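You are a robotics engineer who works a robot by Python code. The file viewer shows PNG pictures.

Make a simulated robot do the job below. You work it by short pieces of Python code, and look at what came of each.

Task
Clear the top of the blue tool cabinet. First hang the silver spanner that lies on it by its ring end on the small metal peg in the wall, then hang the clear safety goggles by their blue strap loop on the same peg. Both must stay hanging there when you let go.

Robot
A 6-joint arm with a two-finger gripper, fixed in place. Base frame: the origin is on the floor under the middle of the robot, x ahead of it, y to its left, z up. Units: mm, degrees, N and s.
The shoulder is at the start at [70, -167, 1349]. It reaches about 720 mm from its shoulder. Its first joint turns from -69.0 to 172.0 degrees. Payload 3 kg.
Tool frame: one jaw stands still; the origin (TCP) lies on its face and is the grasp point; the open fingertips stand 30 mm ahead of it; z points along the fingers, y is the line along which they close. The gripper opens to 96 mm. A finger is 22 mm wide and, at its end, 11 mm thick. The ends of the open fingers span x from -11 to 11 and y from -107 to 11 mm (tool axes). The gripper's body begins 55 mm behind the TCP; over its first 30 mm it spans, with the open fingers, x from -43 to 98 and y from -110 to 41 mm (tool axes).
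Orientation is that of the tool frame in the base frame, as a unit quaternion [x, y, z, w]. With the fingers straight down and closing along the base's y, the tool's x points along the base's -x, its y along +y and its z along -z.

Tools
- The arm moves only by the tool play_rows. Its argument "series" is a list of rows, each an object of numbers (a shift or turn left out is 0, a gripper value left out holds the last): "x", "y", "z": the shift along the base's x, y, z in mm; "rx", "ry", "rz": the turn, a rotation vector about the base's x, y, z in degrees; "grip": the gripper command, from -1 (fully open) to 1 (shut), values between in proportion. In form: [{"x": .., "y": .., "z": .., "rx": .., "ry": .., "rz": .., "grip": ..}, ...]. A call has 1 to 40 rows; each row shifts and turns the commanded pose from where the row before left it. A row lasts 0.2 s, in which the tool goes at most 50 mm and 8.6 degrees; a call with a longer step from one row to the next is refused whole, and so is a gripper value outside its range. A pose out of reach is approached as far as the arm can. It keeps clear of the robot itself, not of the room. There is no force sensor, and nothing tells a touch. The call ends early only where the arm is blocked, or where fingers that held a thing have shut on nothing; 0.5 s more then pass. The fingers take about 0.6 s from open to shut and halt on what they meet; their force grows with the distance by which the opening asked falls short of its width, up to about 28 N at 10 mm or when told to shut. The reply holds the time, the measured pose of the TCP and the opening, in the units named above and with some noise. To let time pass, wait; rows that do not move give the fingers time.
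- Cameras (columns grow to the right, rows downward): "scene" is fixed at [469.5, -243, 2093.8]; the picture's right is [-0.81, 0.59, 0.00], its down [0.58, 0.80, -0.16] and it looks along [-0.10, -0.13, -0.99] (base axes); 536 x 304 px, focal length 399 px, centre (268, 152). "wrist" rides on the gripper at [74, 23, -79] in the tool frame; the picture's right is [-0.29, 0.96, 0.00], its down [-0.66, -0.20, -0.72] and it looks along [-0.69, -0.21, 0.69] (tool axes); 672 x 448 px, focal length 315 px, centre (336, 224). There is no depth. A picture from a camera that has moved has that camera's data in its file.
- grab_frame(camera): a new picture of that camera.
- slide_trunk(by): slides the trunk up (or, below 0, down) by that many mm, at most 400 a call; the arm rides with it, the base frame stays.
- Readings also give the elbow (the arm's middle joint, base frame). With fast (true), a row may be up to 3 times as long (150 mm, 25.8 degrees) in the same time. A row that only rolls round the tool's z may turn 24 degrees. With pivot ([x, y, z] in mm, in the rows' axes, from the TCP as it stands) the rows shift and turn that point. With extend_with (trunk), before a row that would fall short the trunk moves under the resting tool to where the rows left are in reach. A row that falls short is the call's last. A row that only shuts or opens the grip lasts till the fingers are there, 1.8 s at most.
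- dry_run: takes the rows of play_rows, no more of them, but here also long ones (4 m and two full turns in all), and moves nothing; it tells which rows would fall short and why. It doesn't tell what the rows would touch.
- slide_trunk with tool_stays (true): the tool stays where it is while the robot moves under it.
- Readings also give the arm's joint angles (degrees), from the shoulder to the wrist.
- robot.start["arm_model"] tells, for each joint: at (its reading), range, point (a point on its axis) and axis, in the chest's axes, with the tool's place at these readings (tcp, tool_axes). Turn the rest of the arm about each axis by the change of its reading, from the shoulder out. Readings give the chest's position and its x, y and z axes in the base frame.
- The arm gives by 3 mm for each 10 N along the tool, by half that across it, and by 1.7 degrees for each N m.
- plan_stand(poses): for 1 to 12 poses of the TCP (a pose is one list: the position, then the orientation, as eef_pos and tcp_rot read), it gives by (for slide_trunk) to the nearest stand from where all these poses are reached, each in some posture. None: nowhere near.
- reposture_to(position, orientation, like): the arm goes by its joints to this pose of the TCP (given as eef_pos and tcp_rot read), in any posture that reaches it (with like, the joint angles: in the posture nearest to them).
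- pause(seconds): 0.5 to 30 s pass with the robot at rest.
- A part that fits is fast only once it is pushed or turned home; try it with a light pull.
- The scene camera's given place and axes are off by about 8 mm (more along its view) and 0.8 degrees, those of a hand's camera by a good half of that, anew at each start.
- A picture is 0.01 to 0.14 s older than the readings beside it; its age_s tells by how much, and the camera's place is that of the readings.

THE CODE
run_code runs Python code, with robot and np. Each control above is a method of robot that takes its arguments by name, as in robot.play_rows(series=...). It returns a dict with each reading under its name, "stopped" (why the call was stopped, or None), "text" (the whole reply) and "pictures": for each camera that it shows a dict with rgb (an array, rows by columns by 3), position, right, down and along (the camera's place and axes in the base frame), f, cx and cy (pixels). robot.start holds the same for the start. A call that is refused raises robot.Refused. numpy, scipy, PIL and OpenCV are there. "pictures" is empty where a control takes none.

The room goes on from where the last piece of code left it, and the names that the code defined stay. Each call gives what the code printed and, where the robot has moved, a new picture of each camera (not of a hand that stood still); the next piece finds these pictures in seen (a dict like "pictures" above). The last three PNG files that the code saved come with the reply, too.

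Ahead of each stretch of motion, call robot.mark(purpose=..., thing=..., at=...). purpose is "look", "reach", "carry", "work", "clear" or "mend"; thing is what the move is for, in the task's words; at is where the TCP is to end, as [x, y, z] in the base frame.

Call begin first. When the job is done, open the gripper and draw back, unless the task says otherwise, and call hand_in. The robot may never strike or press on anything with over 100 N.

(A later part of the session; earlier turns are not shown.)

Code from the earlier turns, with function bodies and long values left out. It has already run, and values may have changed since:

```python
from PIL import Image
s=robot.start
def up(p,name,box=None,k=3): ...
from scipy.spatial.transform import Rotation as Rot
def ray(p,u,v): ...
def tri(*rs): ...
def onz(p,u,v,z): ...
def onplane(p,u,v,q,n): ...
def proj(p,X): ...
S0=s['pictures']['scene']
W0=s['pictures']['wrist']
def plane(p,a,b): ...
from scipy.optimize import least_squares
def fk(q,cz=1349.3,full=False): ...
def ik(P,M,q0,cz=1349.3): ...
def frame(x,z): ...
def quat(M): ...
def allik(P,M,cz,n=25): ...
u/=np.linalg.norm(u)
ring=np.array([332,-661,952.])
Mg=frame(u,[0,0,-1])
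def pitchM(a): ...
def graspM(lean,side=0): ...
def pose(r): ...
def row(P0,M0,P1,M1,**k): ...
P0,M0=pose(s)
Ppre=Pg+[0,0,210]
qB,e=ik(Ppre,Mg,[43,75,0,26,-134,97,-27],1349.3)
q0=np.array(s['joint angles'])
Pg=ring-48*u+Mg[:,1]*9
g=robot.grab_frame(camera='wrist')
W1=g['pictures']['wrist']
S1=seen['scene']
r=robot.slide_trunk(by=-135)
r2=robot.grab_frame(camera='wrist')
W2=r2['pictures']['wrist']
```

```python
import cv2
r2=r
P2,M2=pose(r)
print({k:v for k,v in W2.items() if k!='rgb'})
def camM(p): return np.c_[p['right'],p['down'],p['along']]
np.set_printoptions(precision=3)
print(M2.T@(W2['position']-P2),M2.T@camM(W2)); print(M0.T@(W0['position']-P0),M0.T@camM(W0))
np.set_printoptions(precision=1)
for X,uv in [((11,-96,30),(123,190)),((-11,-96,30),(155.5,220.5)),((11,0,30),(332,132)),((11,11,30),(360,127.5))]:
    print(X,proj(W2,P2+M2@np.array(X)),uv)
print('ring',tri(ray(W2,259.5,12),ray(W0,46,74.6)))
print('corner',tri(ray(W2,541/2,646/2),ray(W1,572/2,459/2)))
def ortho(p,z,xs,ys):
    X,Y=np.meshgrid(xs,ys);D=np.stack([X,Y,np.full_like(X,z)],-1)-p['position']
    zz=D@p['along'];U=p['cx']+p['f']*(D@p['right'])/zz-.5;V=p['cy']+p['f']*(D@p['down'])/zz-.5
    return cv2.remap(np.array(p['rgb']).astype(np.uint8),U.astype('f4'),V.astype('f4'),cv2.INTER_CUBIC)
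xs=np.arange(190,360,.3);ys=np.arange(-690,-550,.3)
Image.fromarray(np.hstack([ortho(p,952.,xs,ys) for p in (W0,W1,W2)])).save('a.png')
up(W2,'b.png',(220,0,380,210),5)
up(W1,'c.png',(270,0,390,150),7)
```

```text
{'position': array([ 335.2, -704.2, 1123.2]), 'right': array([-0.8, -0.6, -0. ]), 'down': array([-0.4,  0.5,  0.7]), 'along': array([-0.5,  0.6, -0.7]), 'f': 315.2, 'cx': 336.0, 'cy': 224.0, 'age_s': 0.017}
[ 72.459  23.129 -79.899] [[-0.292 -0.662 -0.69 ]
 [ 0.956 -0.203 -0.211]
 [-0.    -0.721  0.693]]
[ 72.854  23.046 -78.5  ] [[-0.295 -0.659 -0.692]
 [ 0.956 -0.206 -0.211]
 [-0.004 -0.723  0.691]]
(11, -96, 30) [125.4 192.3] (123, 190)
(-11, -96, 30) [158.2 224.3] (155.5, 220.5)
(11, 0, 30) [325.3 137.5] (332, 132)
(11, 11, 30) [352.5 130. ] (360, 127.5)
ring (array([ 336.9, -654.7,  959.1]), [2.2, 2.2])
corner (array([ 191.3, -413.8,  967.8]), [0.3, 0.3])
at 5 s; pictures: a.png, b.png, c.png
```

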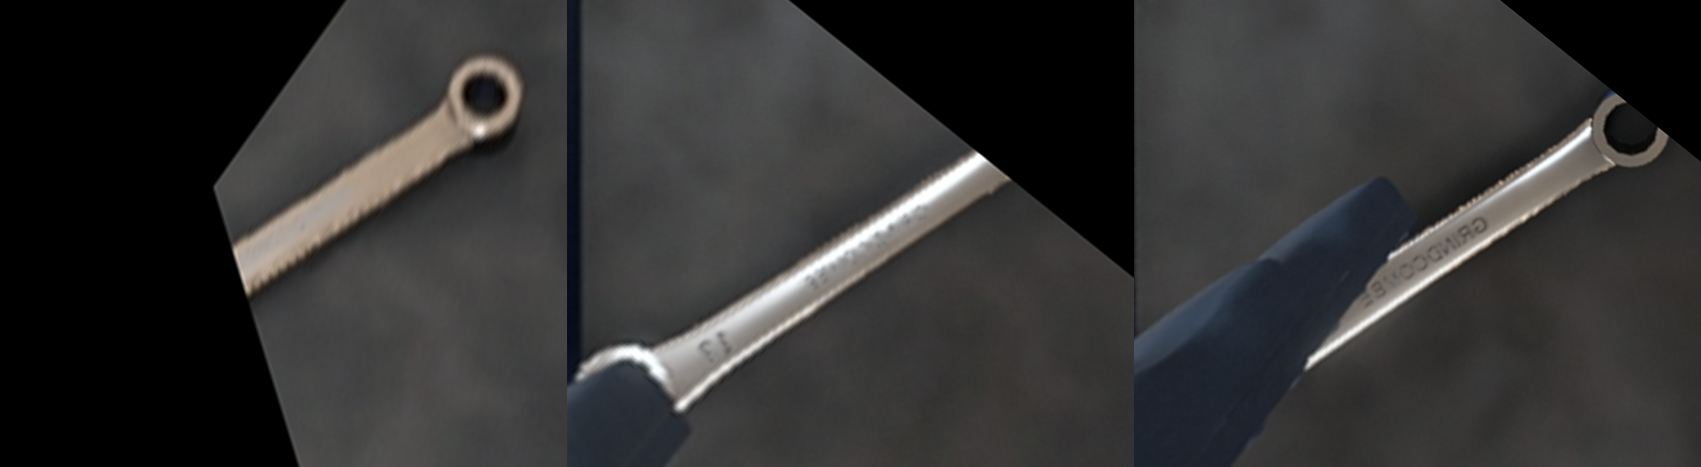

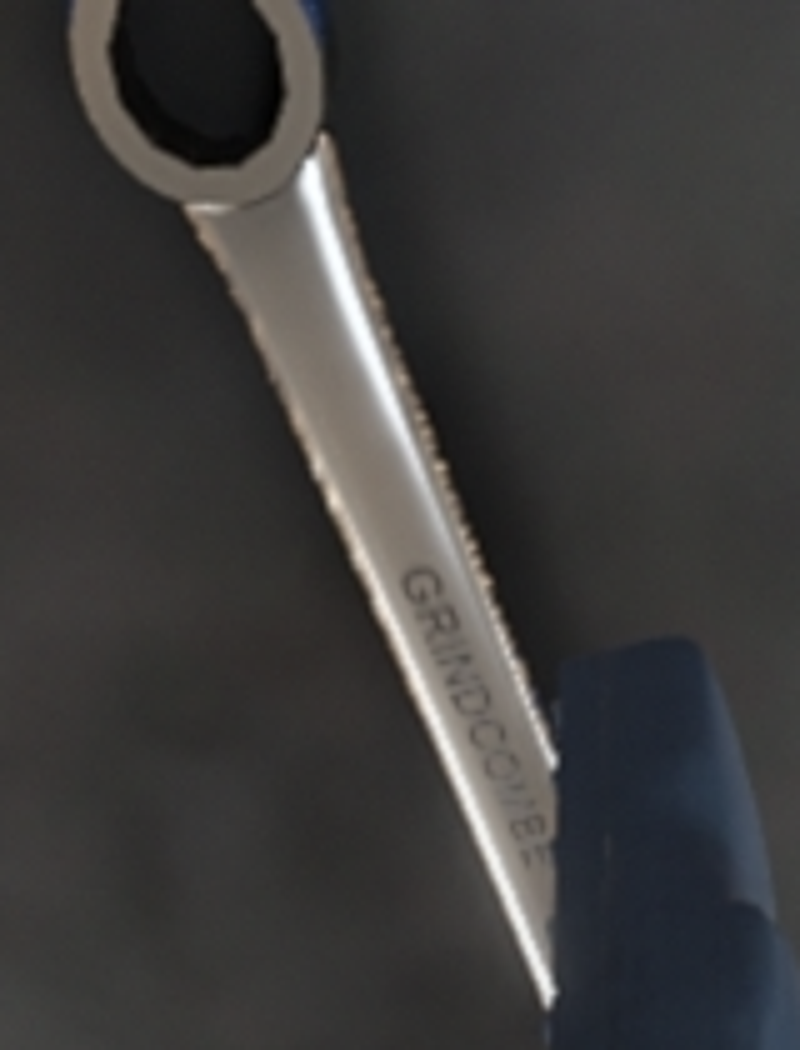

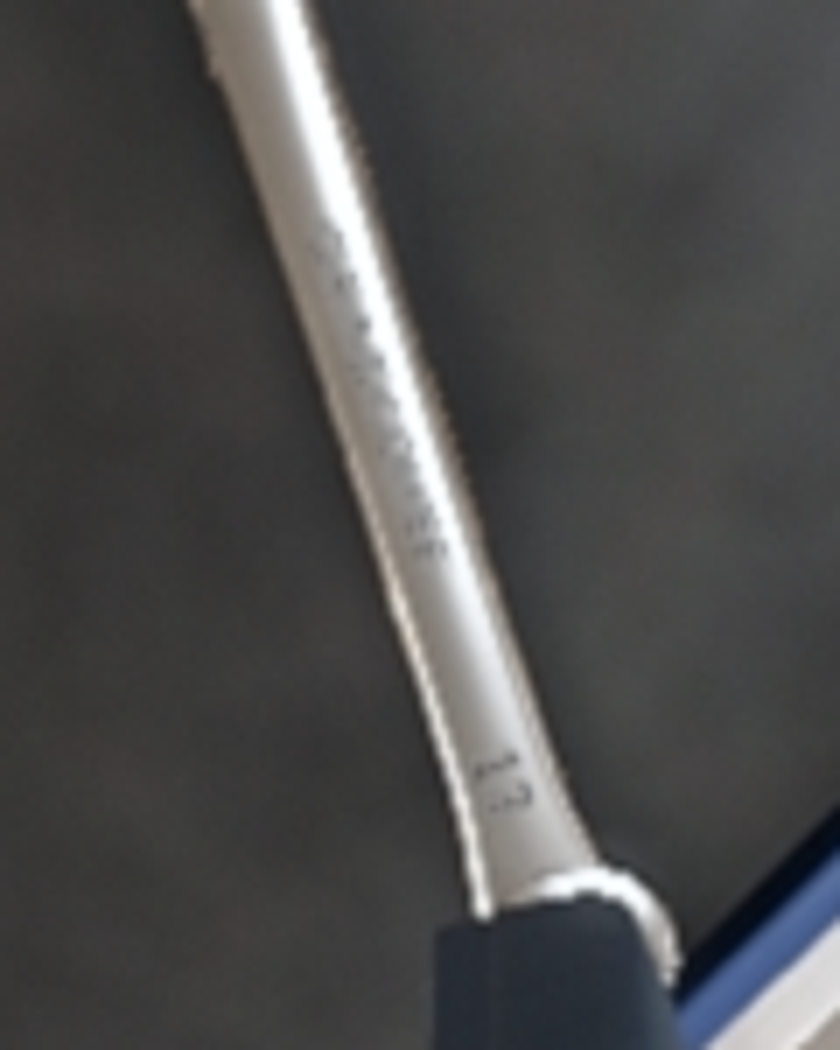

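```python
print('G',tri(ray(W2,304.4,117),ray(W1,316.9,35.7)))
print('E',tri(ray(W2,327.2,171.6),ray(W1,331.4,78.6)))
def T(P,M,X): return M.T@(np.array(X)-P)
for uv in [(259.5,12),(220+265/5,350/5),(220+375/5,600/5),(220+545/5,1000/5),(220+405/5,350/5),(220+495/5,600/5),(220+558/5,760/5)]:
    print(uv,T(P2,M2,onz(W2,*uv,957)))
from scipy.ndimage import gaussian_filter as gf
xs=np.arange(230,400,1.);ys=np.arange(-560,-440,1.)
def hp(im): g=im.astype(float).mean(2);return gf(g,1.5)-gf(g,10)
for z in range(940,970,2):
    a=hp(ortho(W1,float(z),xs,ys))[10:-10,10:100];b=hp(ortho(W2,float(z),xs,ys))[10:-10,10:100]
    print(z,round(np.corrcoef(a.ravel(),b.ravel())[0,1],3))
```

```text
G (array([ 297.5, -630. ,  967.6]), [0.1, 0.1])
E (array([ 268. , -611.7,  971.4]), [0.1, 0.1])
(259.5, 12) [ 48.  -20.2  86.5]
(273.0, 70.0) [ 23.4 -25.1  86.6]
(295.0, 120.0) [ -5.1 -24.9  86.7]
(329.0, 200.0) [-68.7 -25.2  86.9]
(301.0, 70.0) [ 19.3 -11.6  86.6]
(319.0, 120.0) [ -9.1 -11.8  86.7]
(331.6, 152.0) [-31.4 -11.4  86.7]
940 0.056
942 0.119
944 0.177
946 0.241
948 0.322
950 0.415
952 0.512
954 0.597
956 0.667
958 0.716
960 0.732
962 0.707
964 0.649
966 0.57
968 0.468
at 5 s; pictures: none, as the robot has not moved
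```

```python
def maskW():
    m=np.full((448,672),255,np.uint8)
    cv2.fillPoly(m,[np.array([(0,310),(35,262),(105,186),(125,184),(162,220),(80,372),(322,342),(325,125),(365,120),(410,336),(470,340),(510,448),(0,448)])],0)
    return m
xs=np.arange(205,630,1.);ys=np.arange(-950,-432,1.)
def om(p,wrist=True,z=955.):
    im=ortho(p,z,xs,ys)
    m=maskW() if wrist else np.full(np.array(p['rgb']).shape[:2],255,np.uint8)
    mm=ortho({**p,'rgb':m},z,xs,ys)>250
    g=im.astype(float)
    bad=(g.mean(2)>105)|(g[...,2]-g[...,0]>14)
    mm&=~(cv2.dilate(bad.astype(np.uint8),np.ones((21,21)))>0)
    mm=cv2.erode(mm.astype(np.uint8),np.ones((5,5)))>0
    gg=g.mean(2);w=mm.astype(float)
    h=(gf(gg*w,1.5)/(gf(w,1.5)+1e-6)-gf(gg*w,12)/(gf(w,12)+1e-6))*w
    return h.astype('f4'),mm
PICS={'W0':W0,'W1':W1,'W2':W2,'S':S0}
O={k:om(p,k!='S') for k,p in PICS.items()}
Image.fromarray(np.hstack([np.clip(128+h*14,0,255).astype(np.uint8) for h,m in O.values()])).save('a.png')
def match(a,b,R=20,Sr=14):
    out=[];ha,ma=O[a];hb,mb=O[b]
    for i in range(R+Sr,len(ys)-R-Sr,22):
        for j in range(R+Sr,len(xs)-R-Sr,22):
            if ma[i-R:i+R+1,j-R:j+R+1].mean()<.97 or mb[i-R:i+R+1,j-R:j+R+1].mean()<.97: continue
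            c=cv2.matchTemplate(hb[i-R-Sr:i+R+Sr+1,j-R-Sr:j+R+Sr+1],ha[i-R:i+R+1,j-R:j+R+1],cv2.TM_CCOEFF_NORMED)
            y,x=np.unravel_index(c.argmax(),c.shape)
            if c.max()<.75 or min(x,y)==0 or max(x,y)==2*Sr: continue
            dx=x-Sr+.5*(c[y,x-1]-c[y,x+1])/(c[y,x-1]-2*c[y,x]+c[y,x+1]);dy=y-Sr+.5*(c[y-1,x]-c[y+1,x])/(c[y-1,x]-2*c[y,x]+c[y+1,x])
            out.append({a:proj(PICS[a],[xs[j],ys[i],955]),b:proj(PICS[b],[xs[j]+dx,ys[i]+dy,955])})
    return out
MAT=[]
for a,b in [('W0','W1'),('W0','W2'),('W1','W2'),('S','W0'),('S','W1'),('S','W2')]:
    m=match(a,b);print(a,b,len(m));MAT+=m
```

```text
W0 W1 17
W0 W2 3
W1 W2 8
S W0 39
S W1 26
S W2 16
at 5 s; pictures: a.png
```

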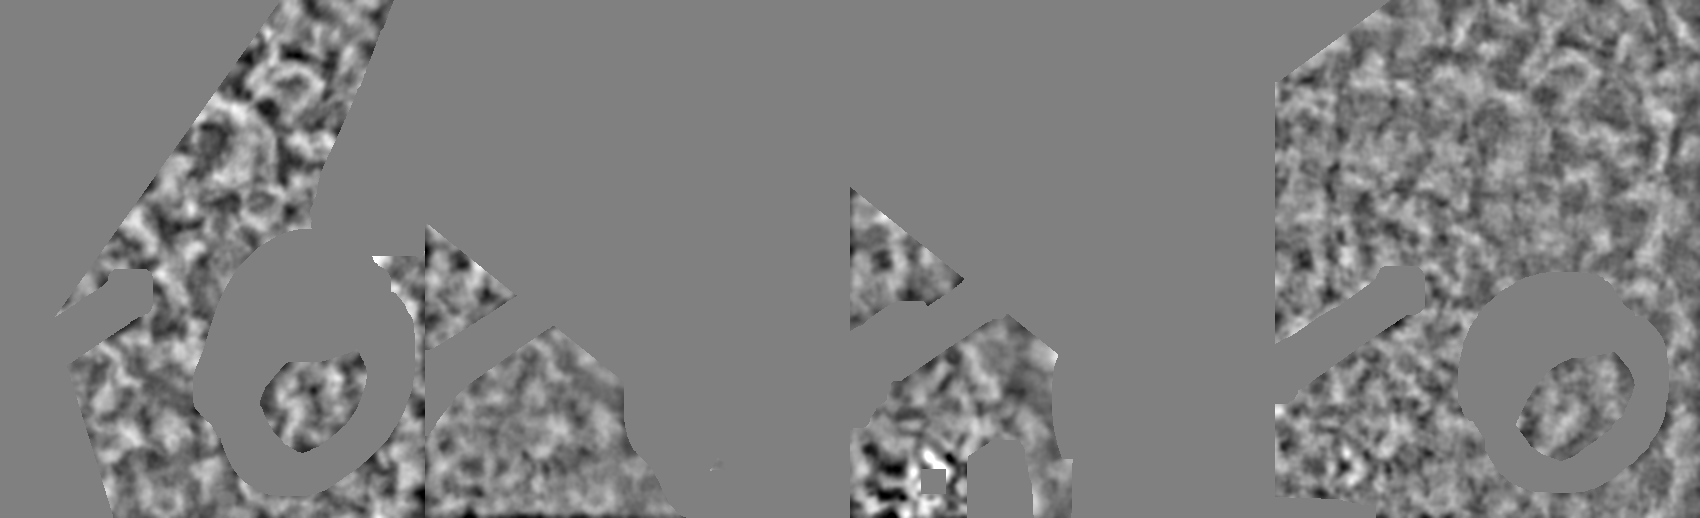

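```python
CT=np.array([[-0.293,-0.660,-0.691],[0.956,-0.203,-0.212],[0,-0.723,0.691]]);CT=Rot.from_matrix(CT).as_matrix()
CP=np.array([73.5,23.,-79.])
WT=dict(position=CP,right=CT[:,0],down=CT[:,1],along=CT[:,2],f=315.2,cx=336.,cy=224.)
def adj(p,d):
    M=Rot.from_matrix(camM(p)).as_matrix();M2_=M@Rot.from_rotvec(np.radians(d[3:])).as_matrix()
    return {**p,'position':p['position']+M@d[:3],'right':M2_[:,0],'down':M2_[:,1],'along':M2_[:,2]}
PTS={'ring':{'W0':(46,74.6),'W2':(259.5,12),'S':(223.5,75.9)},
 'c_near':{'W1':(286,229.5),'W2':(270.5,323),'S':(314.3,109.5)},
 'c_wall':{'S':(183,205.7),'W0':(299,199)},
 'c_far':{'S':(56,22),'W0':(27,261.5)},
 'floor':{'S':(222.3,210.7),'W0':(318,44)},
 'G':{'W2':(304.4,117),'W1':(316.9,35.7)},'E':{'W2':(327.2,171.6),'W1':(331.4,78.6)},
 'f1':{'W1':(1084/2,421/2),'W2':(1105/2,460/2)},'f2':{'W1':(1119/2,401/2),'W2':(1142/2,440/2)},'f3':{'W1':(981/2,474/2),'W2':(996/2,512/2)},
 }
FING=[((11,-96,30),(123,190)),((-11,-96,30),(155.5,220.5)),((11,0,30),(332,132))]
EXTRA=[]
def BA(fs=4.,verbose=True):
    ks=[k for k in PICS if k!='S']
    def cams(x):
        C={'S':adj(PICS['S'],x[6:12])}
        for i,k in enumerate(ks): C[k]=adj(PICS[k],x[:6]+x[13+6*i:19+6*i])
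        return C
    def pts(C):
        out={}
        for n,ob in PTS.items():
            rs=[ray(C[k],*uv) for k,uv in ob.items()];X,_=tri(*rs)
            A=np.zeros((3,3));b=np.zeros(3)
            for o,d in rs:
                Mx=(np.eye(3)-np.outer(d,d))/((X-o)@(X-o));A+=Mx;b+=Mx@o
            out[n]=np.linalg.solve(A,b)
        return out
    def f(x):
        C=cams(x);res=[x[:3]/3,x[3:6]/.4,x[6:9]/np.array([6,6,10]),x[9:12]/.6]
        for i in range(len(ks)): res+=[x[13+6*i:16+6*i]/.5,x[16+6*i:19+6*i]/.12]
        for m in MAT:
            (a,ua),(b,ub)=m.items()
            res.append((onz(C[a],*ua,x[12])-onz(C[b],*ub,x[12]))[:2]/1.8)
        X=pts(C)
        for n,ob in PTS.items():
            for k,uv in ob.items(): res.append((proj(C[k],X[n])-uv)/.7)
        w=adj(WT,x[:6])
        for Xf,uv in FING: res.append((proj(w,Xf)-uv)/fs)
        for e in EXTRA: res.append(np.atleast_1d(e(C,X)))
        return np.concatenate(res)
    x0=np.zeros(13+6*len(ks));x0[12]=955
    r=least_squares(f,x0,loss='soft_l1',f_scale=2,x_scale='jac')
    sd=np.sqrt(np.diag(np.linalg.inv(r.jac.T@r.jac)))
    C=cams(r.x);X=pts(C)
    if verbose:
        print('wrist',r.x[:6].round(2).tolist(),sd[:6].round(2).tolist());print('scene',r.x[6:12].round(2).tolist());print('mat',r.x[12],sd[12],'cost',r.cost)
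        for n in X: print(n,X[n],[round(float(np.linalg.norm(proj(C[k],X[n])-uv)),1) for k,uv in PTS[n].items()])
        for Xf,uv in FING: print(proj(adj(WT,r.x[:6]),Xf)-uv)
    return r.x,C,X
xb,C,X=BA()
```

```text
wrist [-0.33, 1.14, 2.75, -0.32, -0.2, -0.33] [1.2, 1.12, 1.75, 0.19, 0.22, 0.25]
scene [-1.79, 1.52, 11.72, -0.02, -0.16, 0.05]
mat 960.4815287660214 1.693369522649539 cost 34.14522869692403
ring [ 337.7 -653.7  968.8] [0.4, 0.1, 0.0]
c_near [ 190.8 -412.8  971. ] [0.5, 0.7, 2.2]
c_wall [ 644.2 -410.3  971.1] [0.3, 0.1]
c_far [  645.5 -1087.6   969.5] [0.2, 0.2]
floor [ 631.4 -405.   158.8] [0.4, 0.3]
G [ 295.7 -625.1  964.9] [0.2, 0.3]
E [ 266.1 -607.   969.5] [0.2, 0.3]
f1 [-1306.8  -456.7     6.2] [0.1, 0.1]
f2 [-1317.3  -549.4    -4. ] [0.3, 0.2]
f3 [-1294.8  -153.9     4. ] [0.1, 0.1]
[ 2.  -1.4]
[3.  0.7]
[-3.1  1.2]
at 5 s; pictures: none, as the robot has not moved
```

```python
L=[onz(C['W2'],*uv,965) for uv in [(273,70),(295,120),(329,200)]]
Rr=[onz(C['W2'],*uv,965) for uv in [(301,70),(319,120),(331.6,152)]]
print([T(P2,M2,a) for a in L+Rr],T(P2,M2,X['ring']))
u=L[0]-L[2];u/=np.linalg.norm(u);print(np.degrees(np.arctan2(u[1],u[0])))
e=onz(C['S'],210+850/14,55+272/14,965);d=X['ring']-e;print(np.degrees(np.arctan2(d[1],d[0])))
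Mg=frame(u,[0,0,-1])
edge=np.mean(Rr,0);Pg=edge+u*((X['ring']-edge)@u-45)+Mg[:,1]*3;Pg[2]=991.3
print(Pg,ik(Pg,Mg,r['joint angles'],1212))
from scipy.spatial.transform import Slerp
def path(P0,M0,P1,M1,n,grip=None,ease=True):
    sl=Slerp([0,1],Rot.from_matrix([M0,M1]));t=np.linspace(0,1,n+1)
    if ease: t=.35*t+.65*(3*t*t-2*t**3)
    t=np.clip(t,0,1)
    Ps=[P0+(P1-P0)*a for a in t];Ms=sl(t).as_matrix()
    return [row(Ps[i],Ms[i],Ps[i+1],Ms[i+1],**({} if grip is None else {'grip':grip})) for i in range(n)]
def gw(w): return 1-2*w/96
rows=path(P2,M2,Pg+[0,0,11],Mg,5,grip=gw(34))
d=robot.dry_run(series=rows+[dict(z=-12)]);print(d['text'])
if 'would fall short: row' not in d['text']:
    robot.mark(purpose="reach",thing="silver spanner",at=Pg.tolist())
    r=robot.play_rows(series=rows);print(r['text'])
    W3=robot.grab_frame(camera='wrist')['pictures']['wrist'];up(W3,'a.png',(180,0,420,260),4)
```

```text
[array([ 22.7, -25.2,  78.6]), array([ -4.4, -25. ,  78.7]), array([-65. , -25.2,  78.9]), array([ 18.9, -12.3,  78.6]), array([ -8.1, -12.6,  78.7]), array([-29.3, -12.2,  78.7])] [ 46.6 -19.5  74.7]
-34.19993839111097
-33.71804020535986
[ 294.7 -636.8  991.3] (array([  47.2,   73.3,    0. ,   21.1, -139.2,   94.7,  -29.5]), np.float64(3.446252415711715e-13))
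every row is in reach
t: 6.5
eef_pos: [294.0, -637.7, 999.0]
tcp_rot: [0.955, -0.296, 0.003, 0.0]
gripper_width: 33.8
joint angles: [42.0, 75.3, 0.0, 25.5, -133.6, 96.5, -27.1]
elbow: [135.9, -422.1, 1182.5]
joints allow a turn about the tool's z of: [200.0, -140.0]
trunk travel left (down, up): [-792.0, 148.0]
chest position: [-1.0, -4.0, 1212.1]
chest axes: [[1.0, 0.0, 0.0], [0.0, 1.0, 0.0034], [0.0, -0.0034, 1.0]]
at 6 s; pictures: scene, wrist, a.png
```

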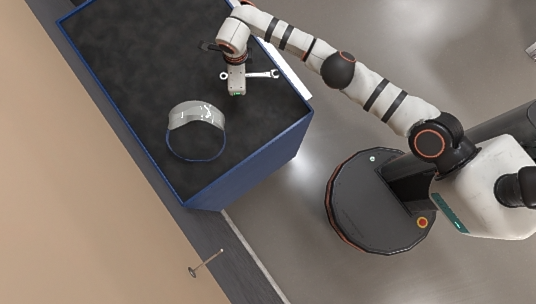

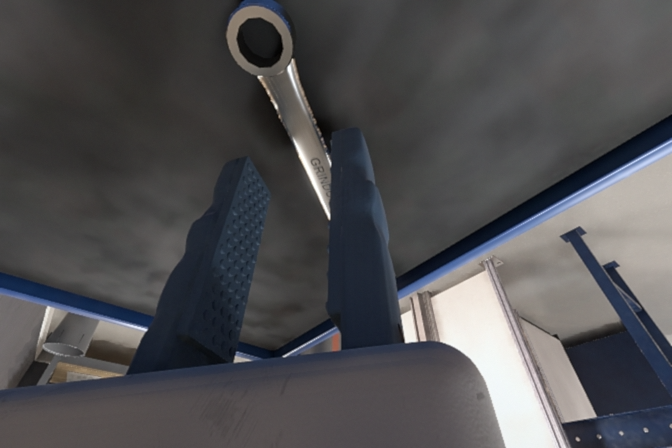

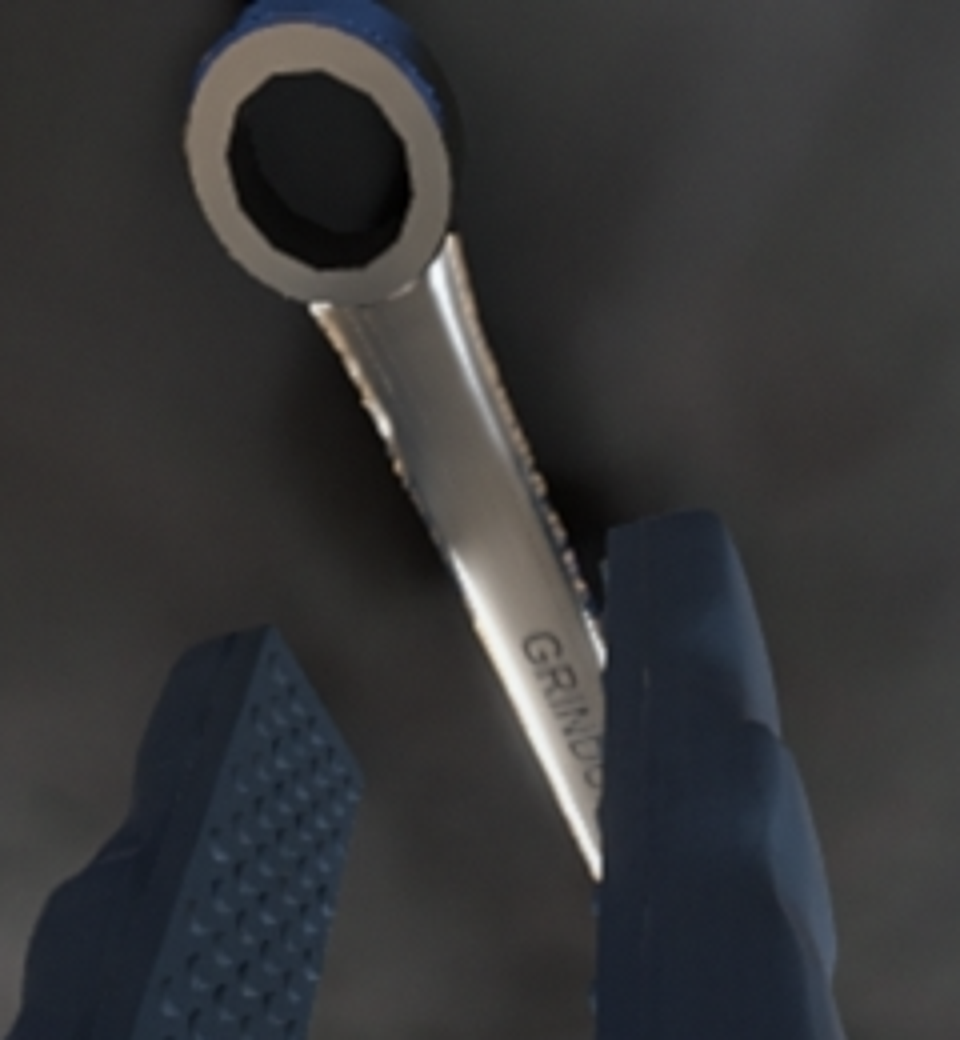

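```python
P3,M3=pose(r)
def toolpose(p):
    M=Rot.from_matrix(camM(p)).as_matrix()@CT.T;return p['position']-M@CP,M
for k in range(4):
    print(toolpose(robot.grab_frame(camera='wrist')['pictures']['wrist'])[0])
print(toolpose(W3)[0],toolpose(W2)[0])
PICS['W3']=W3;O['W3']=om(W3)
for a in ('W0','W1','W2'):
    m=match(a,'W3');print(len(m));MAT+=m
PTS['ring']['W3']=(180+320/4,174/4);PTS['G']['W3']=(180+541/4,650/4)
PTS['f1']['W3']=(559.5,236);PTS['f2']['W3']=(579.5,226)
xb,C,X=BA()
w=adj(WT,xb[:6])
for a,b in [((123,190),(247.5,156.3)),((155.5,220.5),(270.8,196.3))]:
    o1,d1=ray(w,*a);o2,d2=ray(w,*b);print(tri((o1+[0,96.1,0],d1),(o2+[0,33.8,0],d2)))
print('fixed',onz(w,332,132,30))
print('ring',T(P3,M3,X['ring']))
print([onz(w,180+a/4,b/4,34) for a,b in [(478,630),(590,600),(530,470),(400,470)]])
```

```text
[ 293.5 -636.2 1001.7]
[ 293.5 -636.2 1001.7]
[ 293.5 -636.2 1001.7]
[ 293.5 -636.2 1001.7]
[ 293.5 -636.2 1001.7] [ 287.3 -643.7 1044.3]
0
0
2
wrist [-0.2, 1.07, 2.78, -0.34, -0.22, -0.38] [1.17, 1.11, 1.72, 0.18, 0.22, 0.25]
scene [-1.13, 1.78, 11.92, -0.02, -0.2, 0.03]
mat 960.9262229375036 1.615962323692392 cost 35.67489929825663
ring [ 337.9 -653.3  969.5] [0.4, 0.4, 0.0, 0.2]
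c_near [ 191.1 -412.7  971.5] [0.5, 0.7, 2.2]
c_wall [ 644.2 -410.1  971.4] [0.3, 0.1]
c_far [  645.9 -1087.1   970.1] [0.2, 0.2]
floor [ 631.7 -405.3  158.5] [0.4, 0.3]
G [ 296.  -624.8  965.2] [0.2, 0.2, 0.1]
E [ 266.4 -606.8  969.8] [0.1, 0.2]
f1 [-1328.9  -451.8   -12.1] [0.2, 0.2, 0.2]
f2 [-1315.   -549.     -4.4] [0.2, 0.4, 0.2]
f3 [-1297.5  -151.7     0.6] [0.1, 0.1]
[ 1.8 -1.6]
[2.8 0.6]
[-3.3  1.2]
(array([10.8, -0.8, 29.5]), [0.0, 0.0])
(array([-10.8,  -0.9,  29.5]), [0.7, 0.7])
fixed [11.1  1.4 30. ]
ring [ 44.9 -11.9  29.8]
[array([  1.4, -16.2,  34. ]), array([ 1.5, -3.7, 34. ]), array([16.9, -4.7, 34. ]), array([ 20.5, -16.5,  34. ])]
at 6 s; pictures: none, as the robot has not moved
```

```python
P3,M3=toolpose(W3)
Pg=P3+[0,0,-10]-2.0*Mg[:,1]+1.0*u
robot.mark(purpose="reach",thing="silver spanner",at=Pg.tolist())
rows=path(P3,M3,Pg,M3,3)+[dict(grip=gw(20)),dict(grip=1)]
r=robot.play_rows(series=rows);print(r['text'])
W4=robot.grab_frame(camera='wrist')['pictures']['wrist'];up(W4,'a.png',(180,0,420,260),4);print(toolpose(W4)[0])
```

```text
t: 8.5
eef_pos: [295.8, -636.2, 990.3]
tcp_rot: [0.955, -0.296, 0.001, 0.003]
gripper_width: 12.1
joint angles: [41.3, 74.3, 0.0, 25.0, -133.6, 95.1, -26.8]
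elbow: [137.3, -420.5, 1176.8]
joints allow a turn about the tool's z of: [200.0, -140.0]
trunk travel left (down, up): [-792.0, 148.0]
chest position: [-0.7, -4.1, 1212.0]
chest axes: [[1.0, 0.0, -0.0002], [0.0, 1.0, 0.0034], [0.0002, -0.0034, 1.0]]
[ 296.  -635.6  990.1]
at 8 s; pictures: scene, wrist, a.png
```

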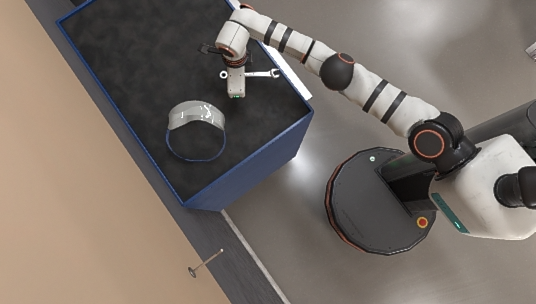

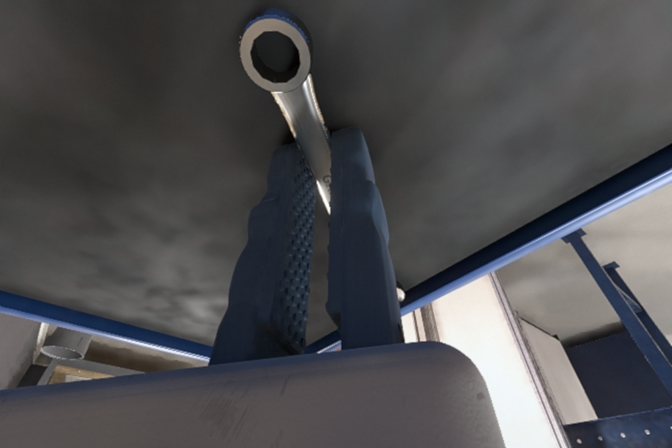

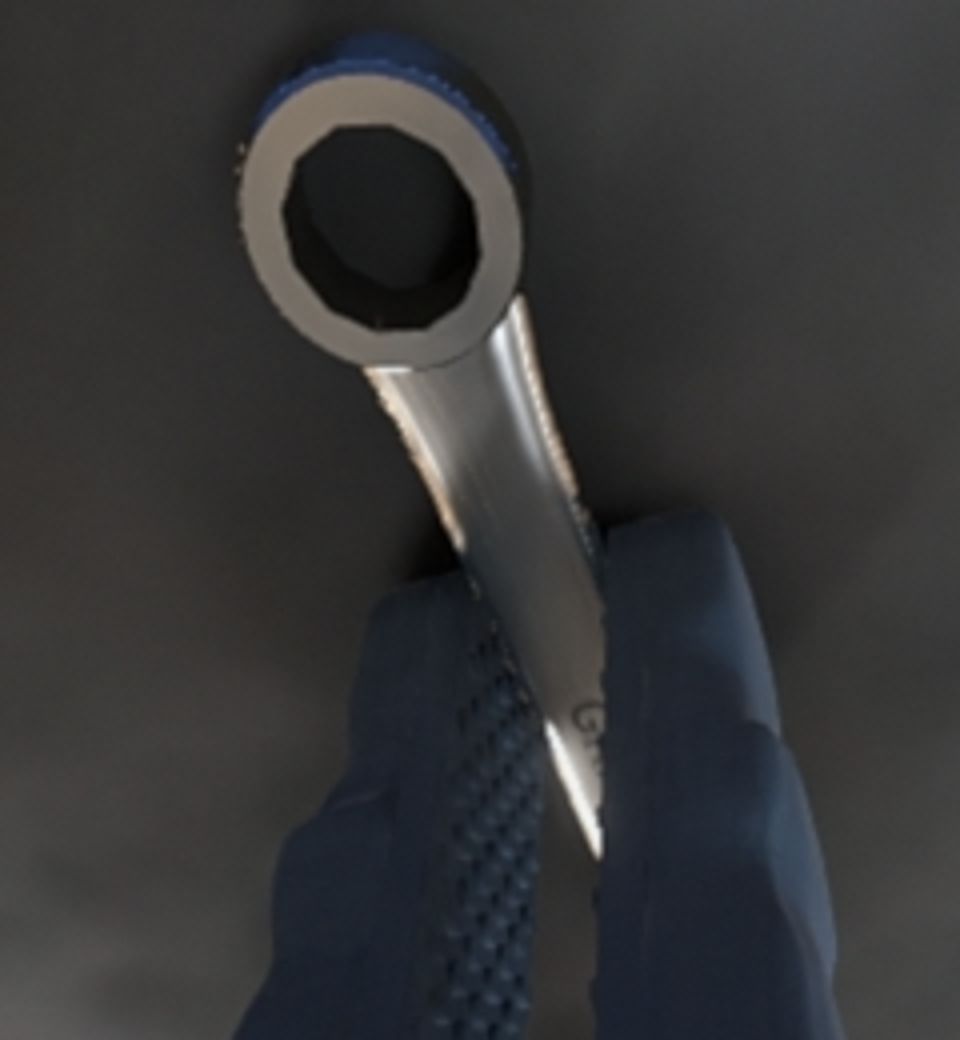

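```python
P4,M4=pose(r)
def sim(P,M,rows,q,cz,pr=True):
    P=P.copy();M=M.copy();out=[]
    for w_ in rows:
        P=P+[w_.get(k,0) for k in 'xyz'];M=Rot.from_rotvec(np.radians([w_.get(k,0) for k in('rx','ry','rz')])).as_matrix()@M
        q,e=ik(P,M,q,cz);out.append((q,e))
        if pr: print(P,q,round(e,1))
    return out
for cz in (1212,1280,1340):
    print(cz)
    for P,a in [([460,-340,1300],0),([460,-340,1300],10),([490,-250,1300],10),([540,-250,1290],30),([540,-250,1290],20),([600,-250,1250],0),([600,-250,1250],10),([600,-250,1200],0),([600,-250,1300],0)]:
        q,e=ik(np.array(P,float),pitchM(a),[35,38,0,106,-150,49,13],cz);print(P,a,q,round(e,1))
for uv in [(76/3,0),(695/3,910/3),(400/3,478/3)]:
    o,n=plane(C['W0'],(220/2,629/2),(1340/2,439/2));print(onplane(C['S'],*uv,o,n))
for xw in (645,650,655):print(onplane(C['S'],191.9,272.5,[xw,0,0],np.array([1.,0,0])))
```

```text
1212
[460, -340, 1300] 0 [  24.7  106.6    0.   117.3 -129.2   37.1   61.3] 41.9
[460, -340, 1300] 10 [  33.3   95.1    0.   108.8 -105.6   49.8   27.8] 28.5
[490, -250, 1300] 10 [  47.9   59.5    0.   120.1 -131.1   75.9   26.5] 0.0
[540, -250, 1290] 30 [  65.3   34.1    0.    99.1 -145.1  102.7    5.2] 0.0
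[540, -250, 1290] 20 [  57.6   39.6    0.   105.8 -141.5   89.9   10. ] 0.0
[600, -250, 1250] 0 [  40.8   36.7    0.   102.6 -150.    51.3    9.6] 0.0
[600, -250, 1250] 10 [  47.3   34.7    0.    99.9 -148.3   65.7    6.2] 0.0
[600, -250, 1200] 0 [  32.1   37.4    0.   103.6 -152.1   43.6   11.9] 0.0
[600, -250, 1300] 0 [  50.3   34.6    0.    99.8 -149.2   58.6    6.5] 0.0
1280
[460, -340, 1300] 0 [   6.9  117.7    0.   130.  -164.    45.   105.3] 51.6
[460, -340, 1300] 10 [  15.8  107.5    0.   119.3 -129.4   39.9   63. ] 47.9
[490, -250, 1300] 10 [  28.4   74.6    0.   126.5 -135.    57.9   42.6] 0.0
[540, -250, 1290] 30 [  50.2   39.9    0.   106.2 -140.8   92.7   10.3] 0.0
[540, -250, 1290] 20 [  42.1   46.     0.   111.8 -139.5   78.    15.9] 0.0
[600, -250, 1250] 0 [  29.2   37.2    0.   103.5 -153.    40.7   12.5] 0.0
[600, -250, 1250] 10 [  35.    36.4    0.   102.2 -149.3   55.2    8.8] 0.0
[600, -250, 1200] 0 [  22.3   35.8    0.   101.7 -155.6   32.5   12.8] 0.0
[600, -250, 1300] 0 [  37.5   37.1    0.   103.2 -150.7   48.6   10.6] 0.0
1340
[460, -340, 1300] 0 [   2.5  108.1    0.   129.6 -164.    46.5   96.2] 58.5
[460, -340, 1300] 10 [  -1.8  118.     0.   129.1 -162.5   43.6  104.2] 50.3
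[490, -250, 1300] 10 [  13.6   81.3    0.   130.5 -148.3   48.8   58.4] 0.0
[540, -250, 1290] 30 [  37.3   43.7    0.   109.9 -139.9   82.1   13.7] 0.0
[540, -250, 1290] 20 [  29.1   49.5    0.   114.5 -141.3   67.    20.1] 0.0
[600, -250, 1250] 0 [  21.1   35.3    0.   101.1 -156.    30.8   12.5] 0.0
[600, -250, 1250] 10 [  25.8   35.7    0.   101.3 -151.4   45.4    9.2] 0.0
[600, -250, 1200] 0 [  16.2   32.2    0.    96.4 -156.5   21.9    9.2] 0.0
[600, -250, 1300] 0 [  27.7   37.1    0.   103.3 -153.6   39.1   12.7] 0.0
[  649.4 -1045.3  1152.5]
[ 648.7 -141.5 1151.7]
[ 649.8 -542.8 1151.5]
[ 645.  -247.5 1317.9]
[ 650.  -247.6 1296. ]
[ 655.  -247.7 1274.2]
at 8 s; pictures: none, as the robot has not moved
```

```python
def camat(P,M):
    w=adj(WT,xb[:6]);return {**w,'position':P+M@w['position'],'right':M@w['right'],'down':M@w['down'],'along':M@w['along']}
def Rz(a): return Rot.from_euler('z',a,degrees=True).as_matrix()
for P,a,yw in [([485,-310,1300],8,-18),([490,-300,1295],5,-15),([490,-300,1305],10,-15),([495,-290,1300],10,-10)]:
    M=Rz(yw)@pitchM(a);P=np.array(P,float);c=camat(P,M)
    print(P,a,yw,ik(P,M,[35,38,0,106,-150,49,13],1212),proj(c,[648,-248,1305]),proj(c,[578,-248,1320]),c['position'])
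PL=np.array([490,-300,1298.]);ML=Rz(-15)@pitchM(7)
qL,_=ik(PL,ML,[35,38,0,106,-150,49,13],1212)
qa,_=ik(P4+[0,10,60],M4,r['joint angles'],1212)
for t in np.linspace(0,1,9):
    P,M=fk(qa+(qL-qa)*t,1212);print(P,M[:,2]*10)
```

```text
[ 485. -310. 1300.] 8 -18 (array([  46.8,   63.7,    0. ,  122.6, -145.3,   82.9,   36. ]), np.float64(1.9955100391236345e-13)) [167.5  75.5] [144.7 107.8] [ 414.3 -310.2 1381.1]
[ 490. -300. 1295.] 5 -15 (array([  42.8,   66. ,    0. ,  124. , -145.4,   76. ,   39. ]), np.float64(2.0153869578545455e-13)) [194.9  67.5] [170.7  92.7] [ 415.4 -302.8 1372.4]
[ 490. -300. 1305.] 10 -15 (array([  50.2,   59.3,    0. ,  120.3, -143.5,   85.2,   30.8]), np.float64(2.977526564055067e-13)) [192.7  64.7] [175.1 101.7] [ 422.1 -304.6 1388.4]
[ 495. -290. 1300.] 10 -10 (array([  48. ,   61.2,    0. ,  119.1, -138.5,   79.4,   30. ]), np.float64(1.59492193170014e-12)) [220.6  42.3] [200.7  78.2] [ 427.8 -300.5 1383.4]
[ 295.8 -626.2 1050.3] [  0.   -0.1 -10. ]
[ 341.5 -621.4 1077.2] [ 0.8 -1.7 -9.8]
[ 386.2 -605.3 1107.9] [ 1.9 -3.2 -9.3]
[ 427.1 -577.5 1141.3] [ 3.2 -4.2 -8.5]
[ 461.6 -538.5 1176.1] [ 4.7 -4.9 -7.4]
[ 487.  -489.2 1210.9] [ 6.2 -5.  -6. ]
[ 501.3 -431.4 1244. ] [ 7.6 -4.6 -4.5]
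[ 502.6 -367.4 1273.6] [ 8.8 -3.8 -2.9]
[ 490. -300. 1298.] [ 9.6 -2.6 -1.2]
at 8 s; pictures: none, as the robot has not moved
```

```python
def jpath(Pa,Ma,Pb,Mb,qa,qb,cz,ts):
    pa,ma=fk(qa,cz);pb,mb=fk(qb,cz)
    return [fk(qa+(qb-qa)*t,cz) for t in ts]
def torows(P,M,poses,**k):
    rows=[]
    for p,m in poses: rows.append(row(P,M,p,m,**k));P,M=p,m
    return rows
def maxstep(rows): return max(np.linalg.norm([w_.get(k,0) for k in 'xyz']) for w_ in rows),max(np.linalg.norm([w_.get(k,0) for k in('rx','ry','rz')]) for w_ in rows)
ts=np.cumsum([.7]+[1]*12+[.8,.6,.3]);ts/=ts[-1]
poses=[(P4+[0,0,8],M4),(P4+[0,2,30],M4),(P4+[0,10,60],M4)]+[fk(qa+(qL-qa)*t,1212) for t in ts]
rows=torows(P4,M4,poses);print(maxstep(rows))
d=robot.dry_run(series=rows);print(d['text'])
if d['text'].startswith('every row'):
    robot.mark(purpose="carry",thing="silver spanner",at=[600,-254,1262])
    r=robot.play_rows(series=rows);print(r['text'])
    W5=robot.grab_frame(camera='wrist')['pictures']['wrist'];up(W5,'a.png',(100,0,400,220),4);print(toolpose(W5)[0])
```

```text
(np.float64(39.60271503899344), np.float64(6.976970840612948))
every row is in reach
t: 13.4
eef_pos: [489.5, -295.4, 1300.6]
tcp_rot: [0.742, -0.098, 0.657, 0.087]
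gripper_width: 12.1
joint angles: [47.1, 60.4, 0.0, 123.5, -145.8, 82.3, 34.1]
elbow: [184.8, -396.9, 1146.3]
joints allow a turn about the tool's z of: [130.0, -200.0]
trunk travel left (down, up): [-792.0, 148.0]
chest position: [1.2, -3.3, 1212.0]
chest axes: [[1.0, 0.0, -0.0007], [0.0, 1.0, 0.0023], [0.0007, -0.0023, 1.0]]
[ 489.6 -293.8 1300.4]
at 13 s; pictures: scene, wrist, a.png
```

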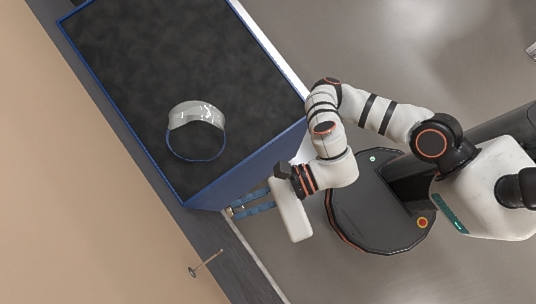

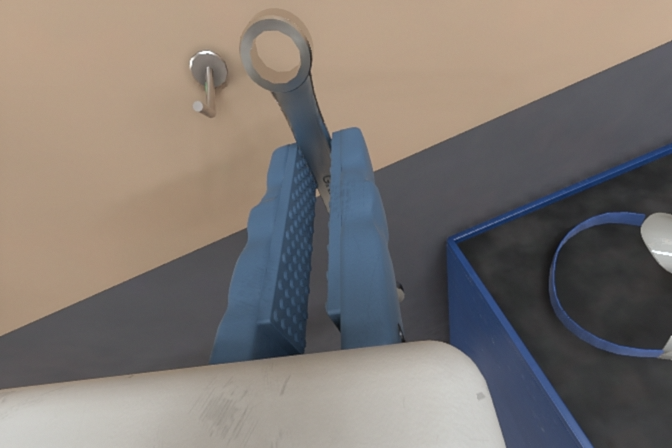

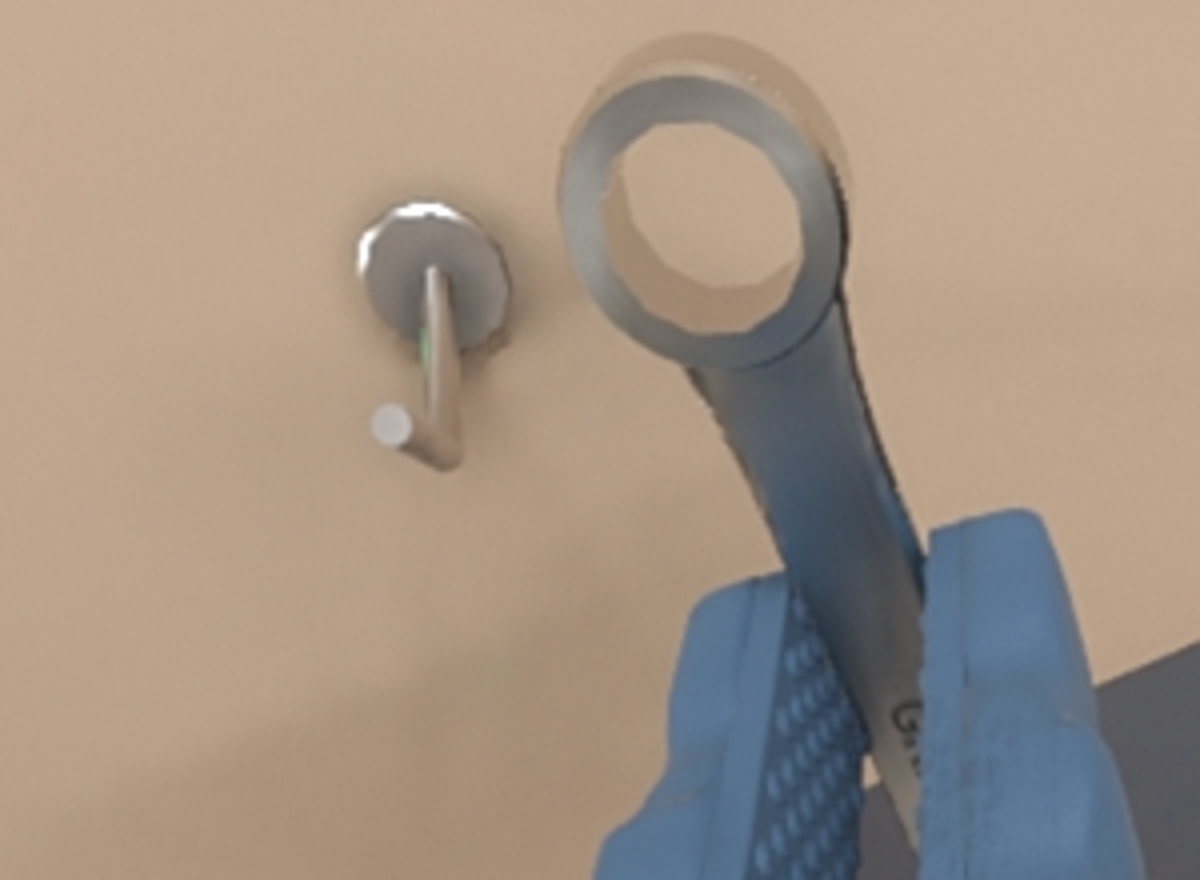

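```python
def avg(cam,n=6):
    ps=[robot.grab_frame(camera=cam)['pictures'][cam] for i in range(n)]
    return {**ps[-1],'rgb':np.mean([np.array(p['rgb'],float) for p in ps],0)}
W5=avg('wrist');S5=avg('scene')
PICS['W5']=W5
PTS['c_wall']['W5']=(447.5,240)
PTS['pbase']={'S':(192.6,272.0),'W5':(100+435/4,280/4)}
PTS['pbend']={'S':(217,254.2),'W5':(100+445/4,452/4)}
PTS['ptip']={'S':(221.6,250.3),'W5':(100+391/4,425/4)}
xb,C,X=BA()
up(W5,'a.png',(175,40,245,125),12);up(S5,'b.png',(183,240,233,285),20);up(W5,'c.png',(430,190,672,380),5)
```

```text
wrist [-0.41, 1.13, 3.31, -0.31, -0.23, -0.35] [1.03, 1.03, 1.12, 0.14, 0.16, 0.17]
scene [-2.3, 1.08, 13.37, -0.05, -0.15, 0.07]
mat 960.8366251919916 1.42913989850863 cost 35.877209633556795
ring [ 337.9 -653.   969.4] [0.4, 0.4, 0.0, 0.2]
c_near [ 191.3 -412.7  971.3] [0.5, 0.7, 2.2]
c_wall [ 643.8 -410.4  971.3] [0.3, 0.2, 0.1]
c_far [  644.9 -1086.1   969.9] [0.2, 0.2]
floor [ 631.2 -405.   159.6] [0.5, 0.3]
G [ 296.  -624.5  965.1] [0.2, 0.2, 0.1]
E [ 266.5 -606.5  969.8] [0.1, 0.2]
f1 [-1327.1  -451.1   -11.5] [0.2, 0.2, 0.2]
f2 [-1313.5  -548.3    -3.8] [0.2, 0.4, 0.2]
f3 [-1294.6  -151.7     1.8] [0.1, 0.1]
pbase [ 647.3 -248.6 1300.6] [0.1, 0.0]
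pbend [ 591.5 -248.5 1300. ] [0.2, 0.0]
ptip [ 578.4 -248.6 1311.8] [0.1, 0.0]
[ 1.6 -1.6]
[2.8 0.7]
[-2.7  0.8]
at 13 s; pictures: a.png, b.png, c.png
```

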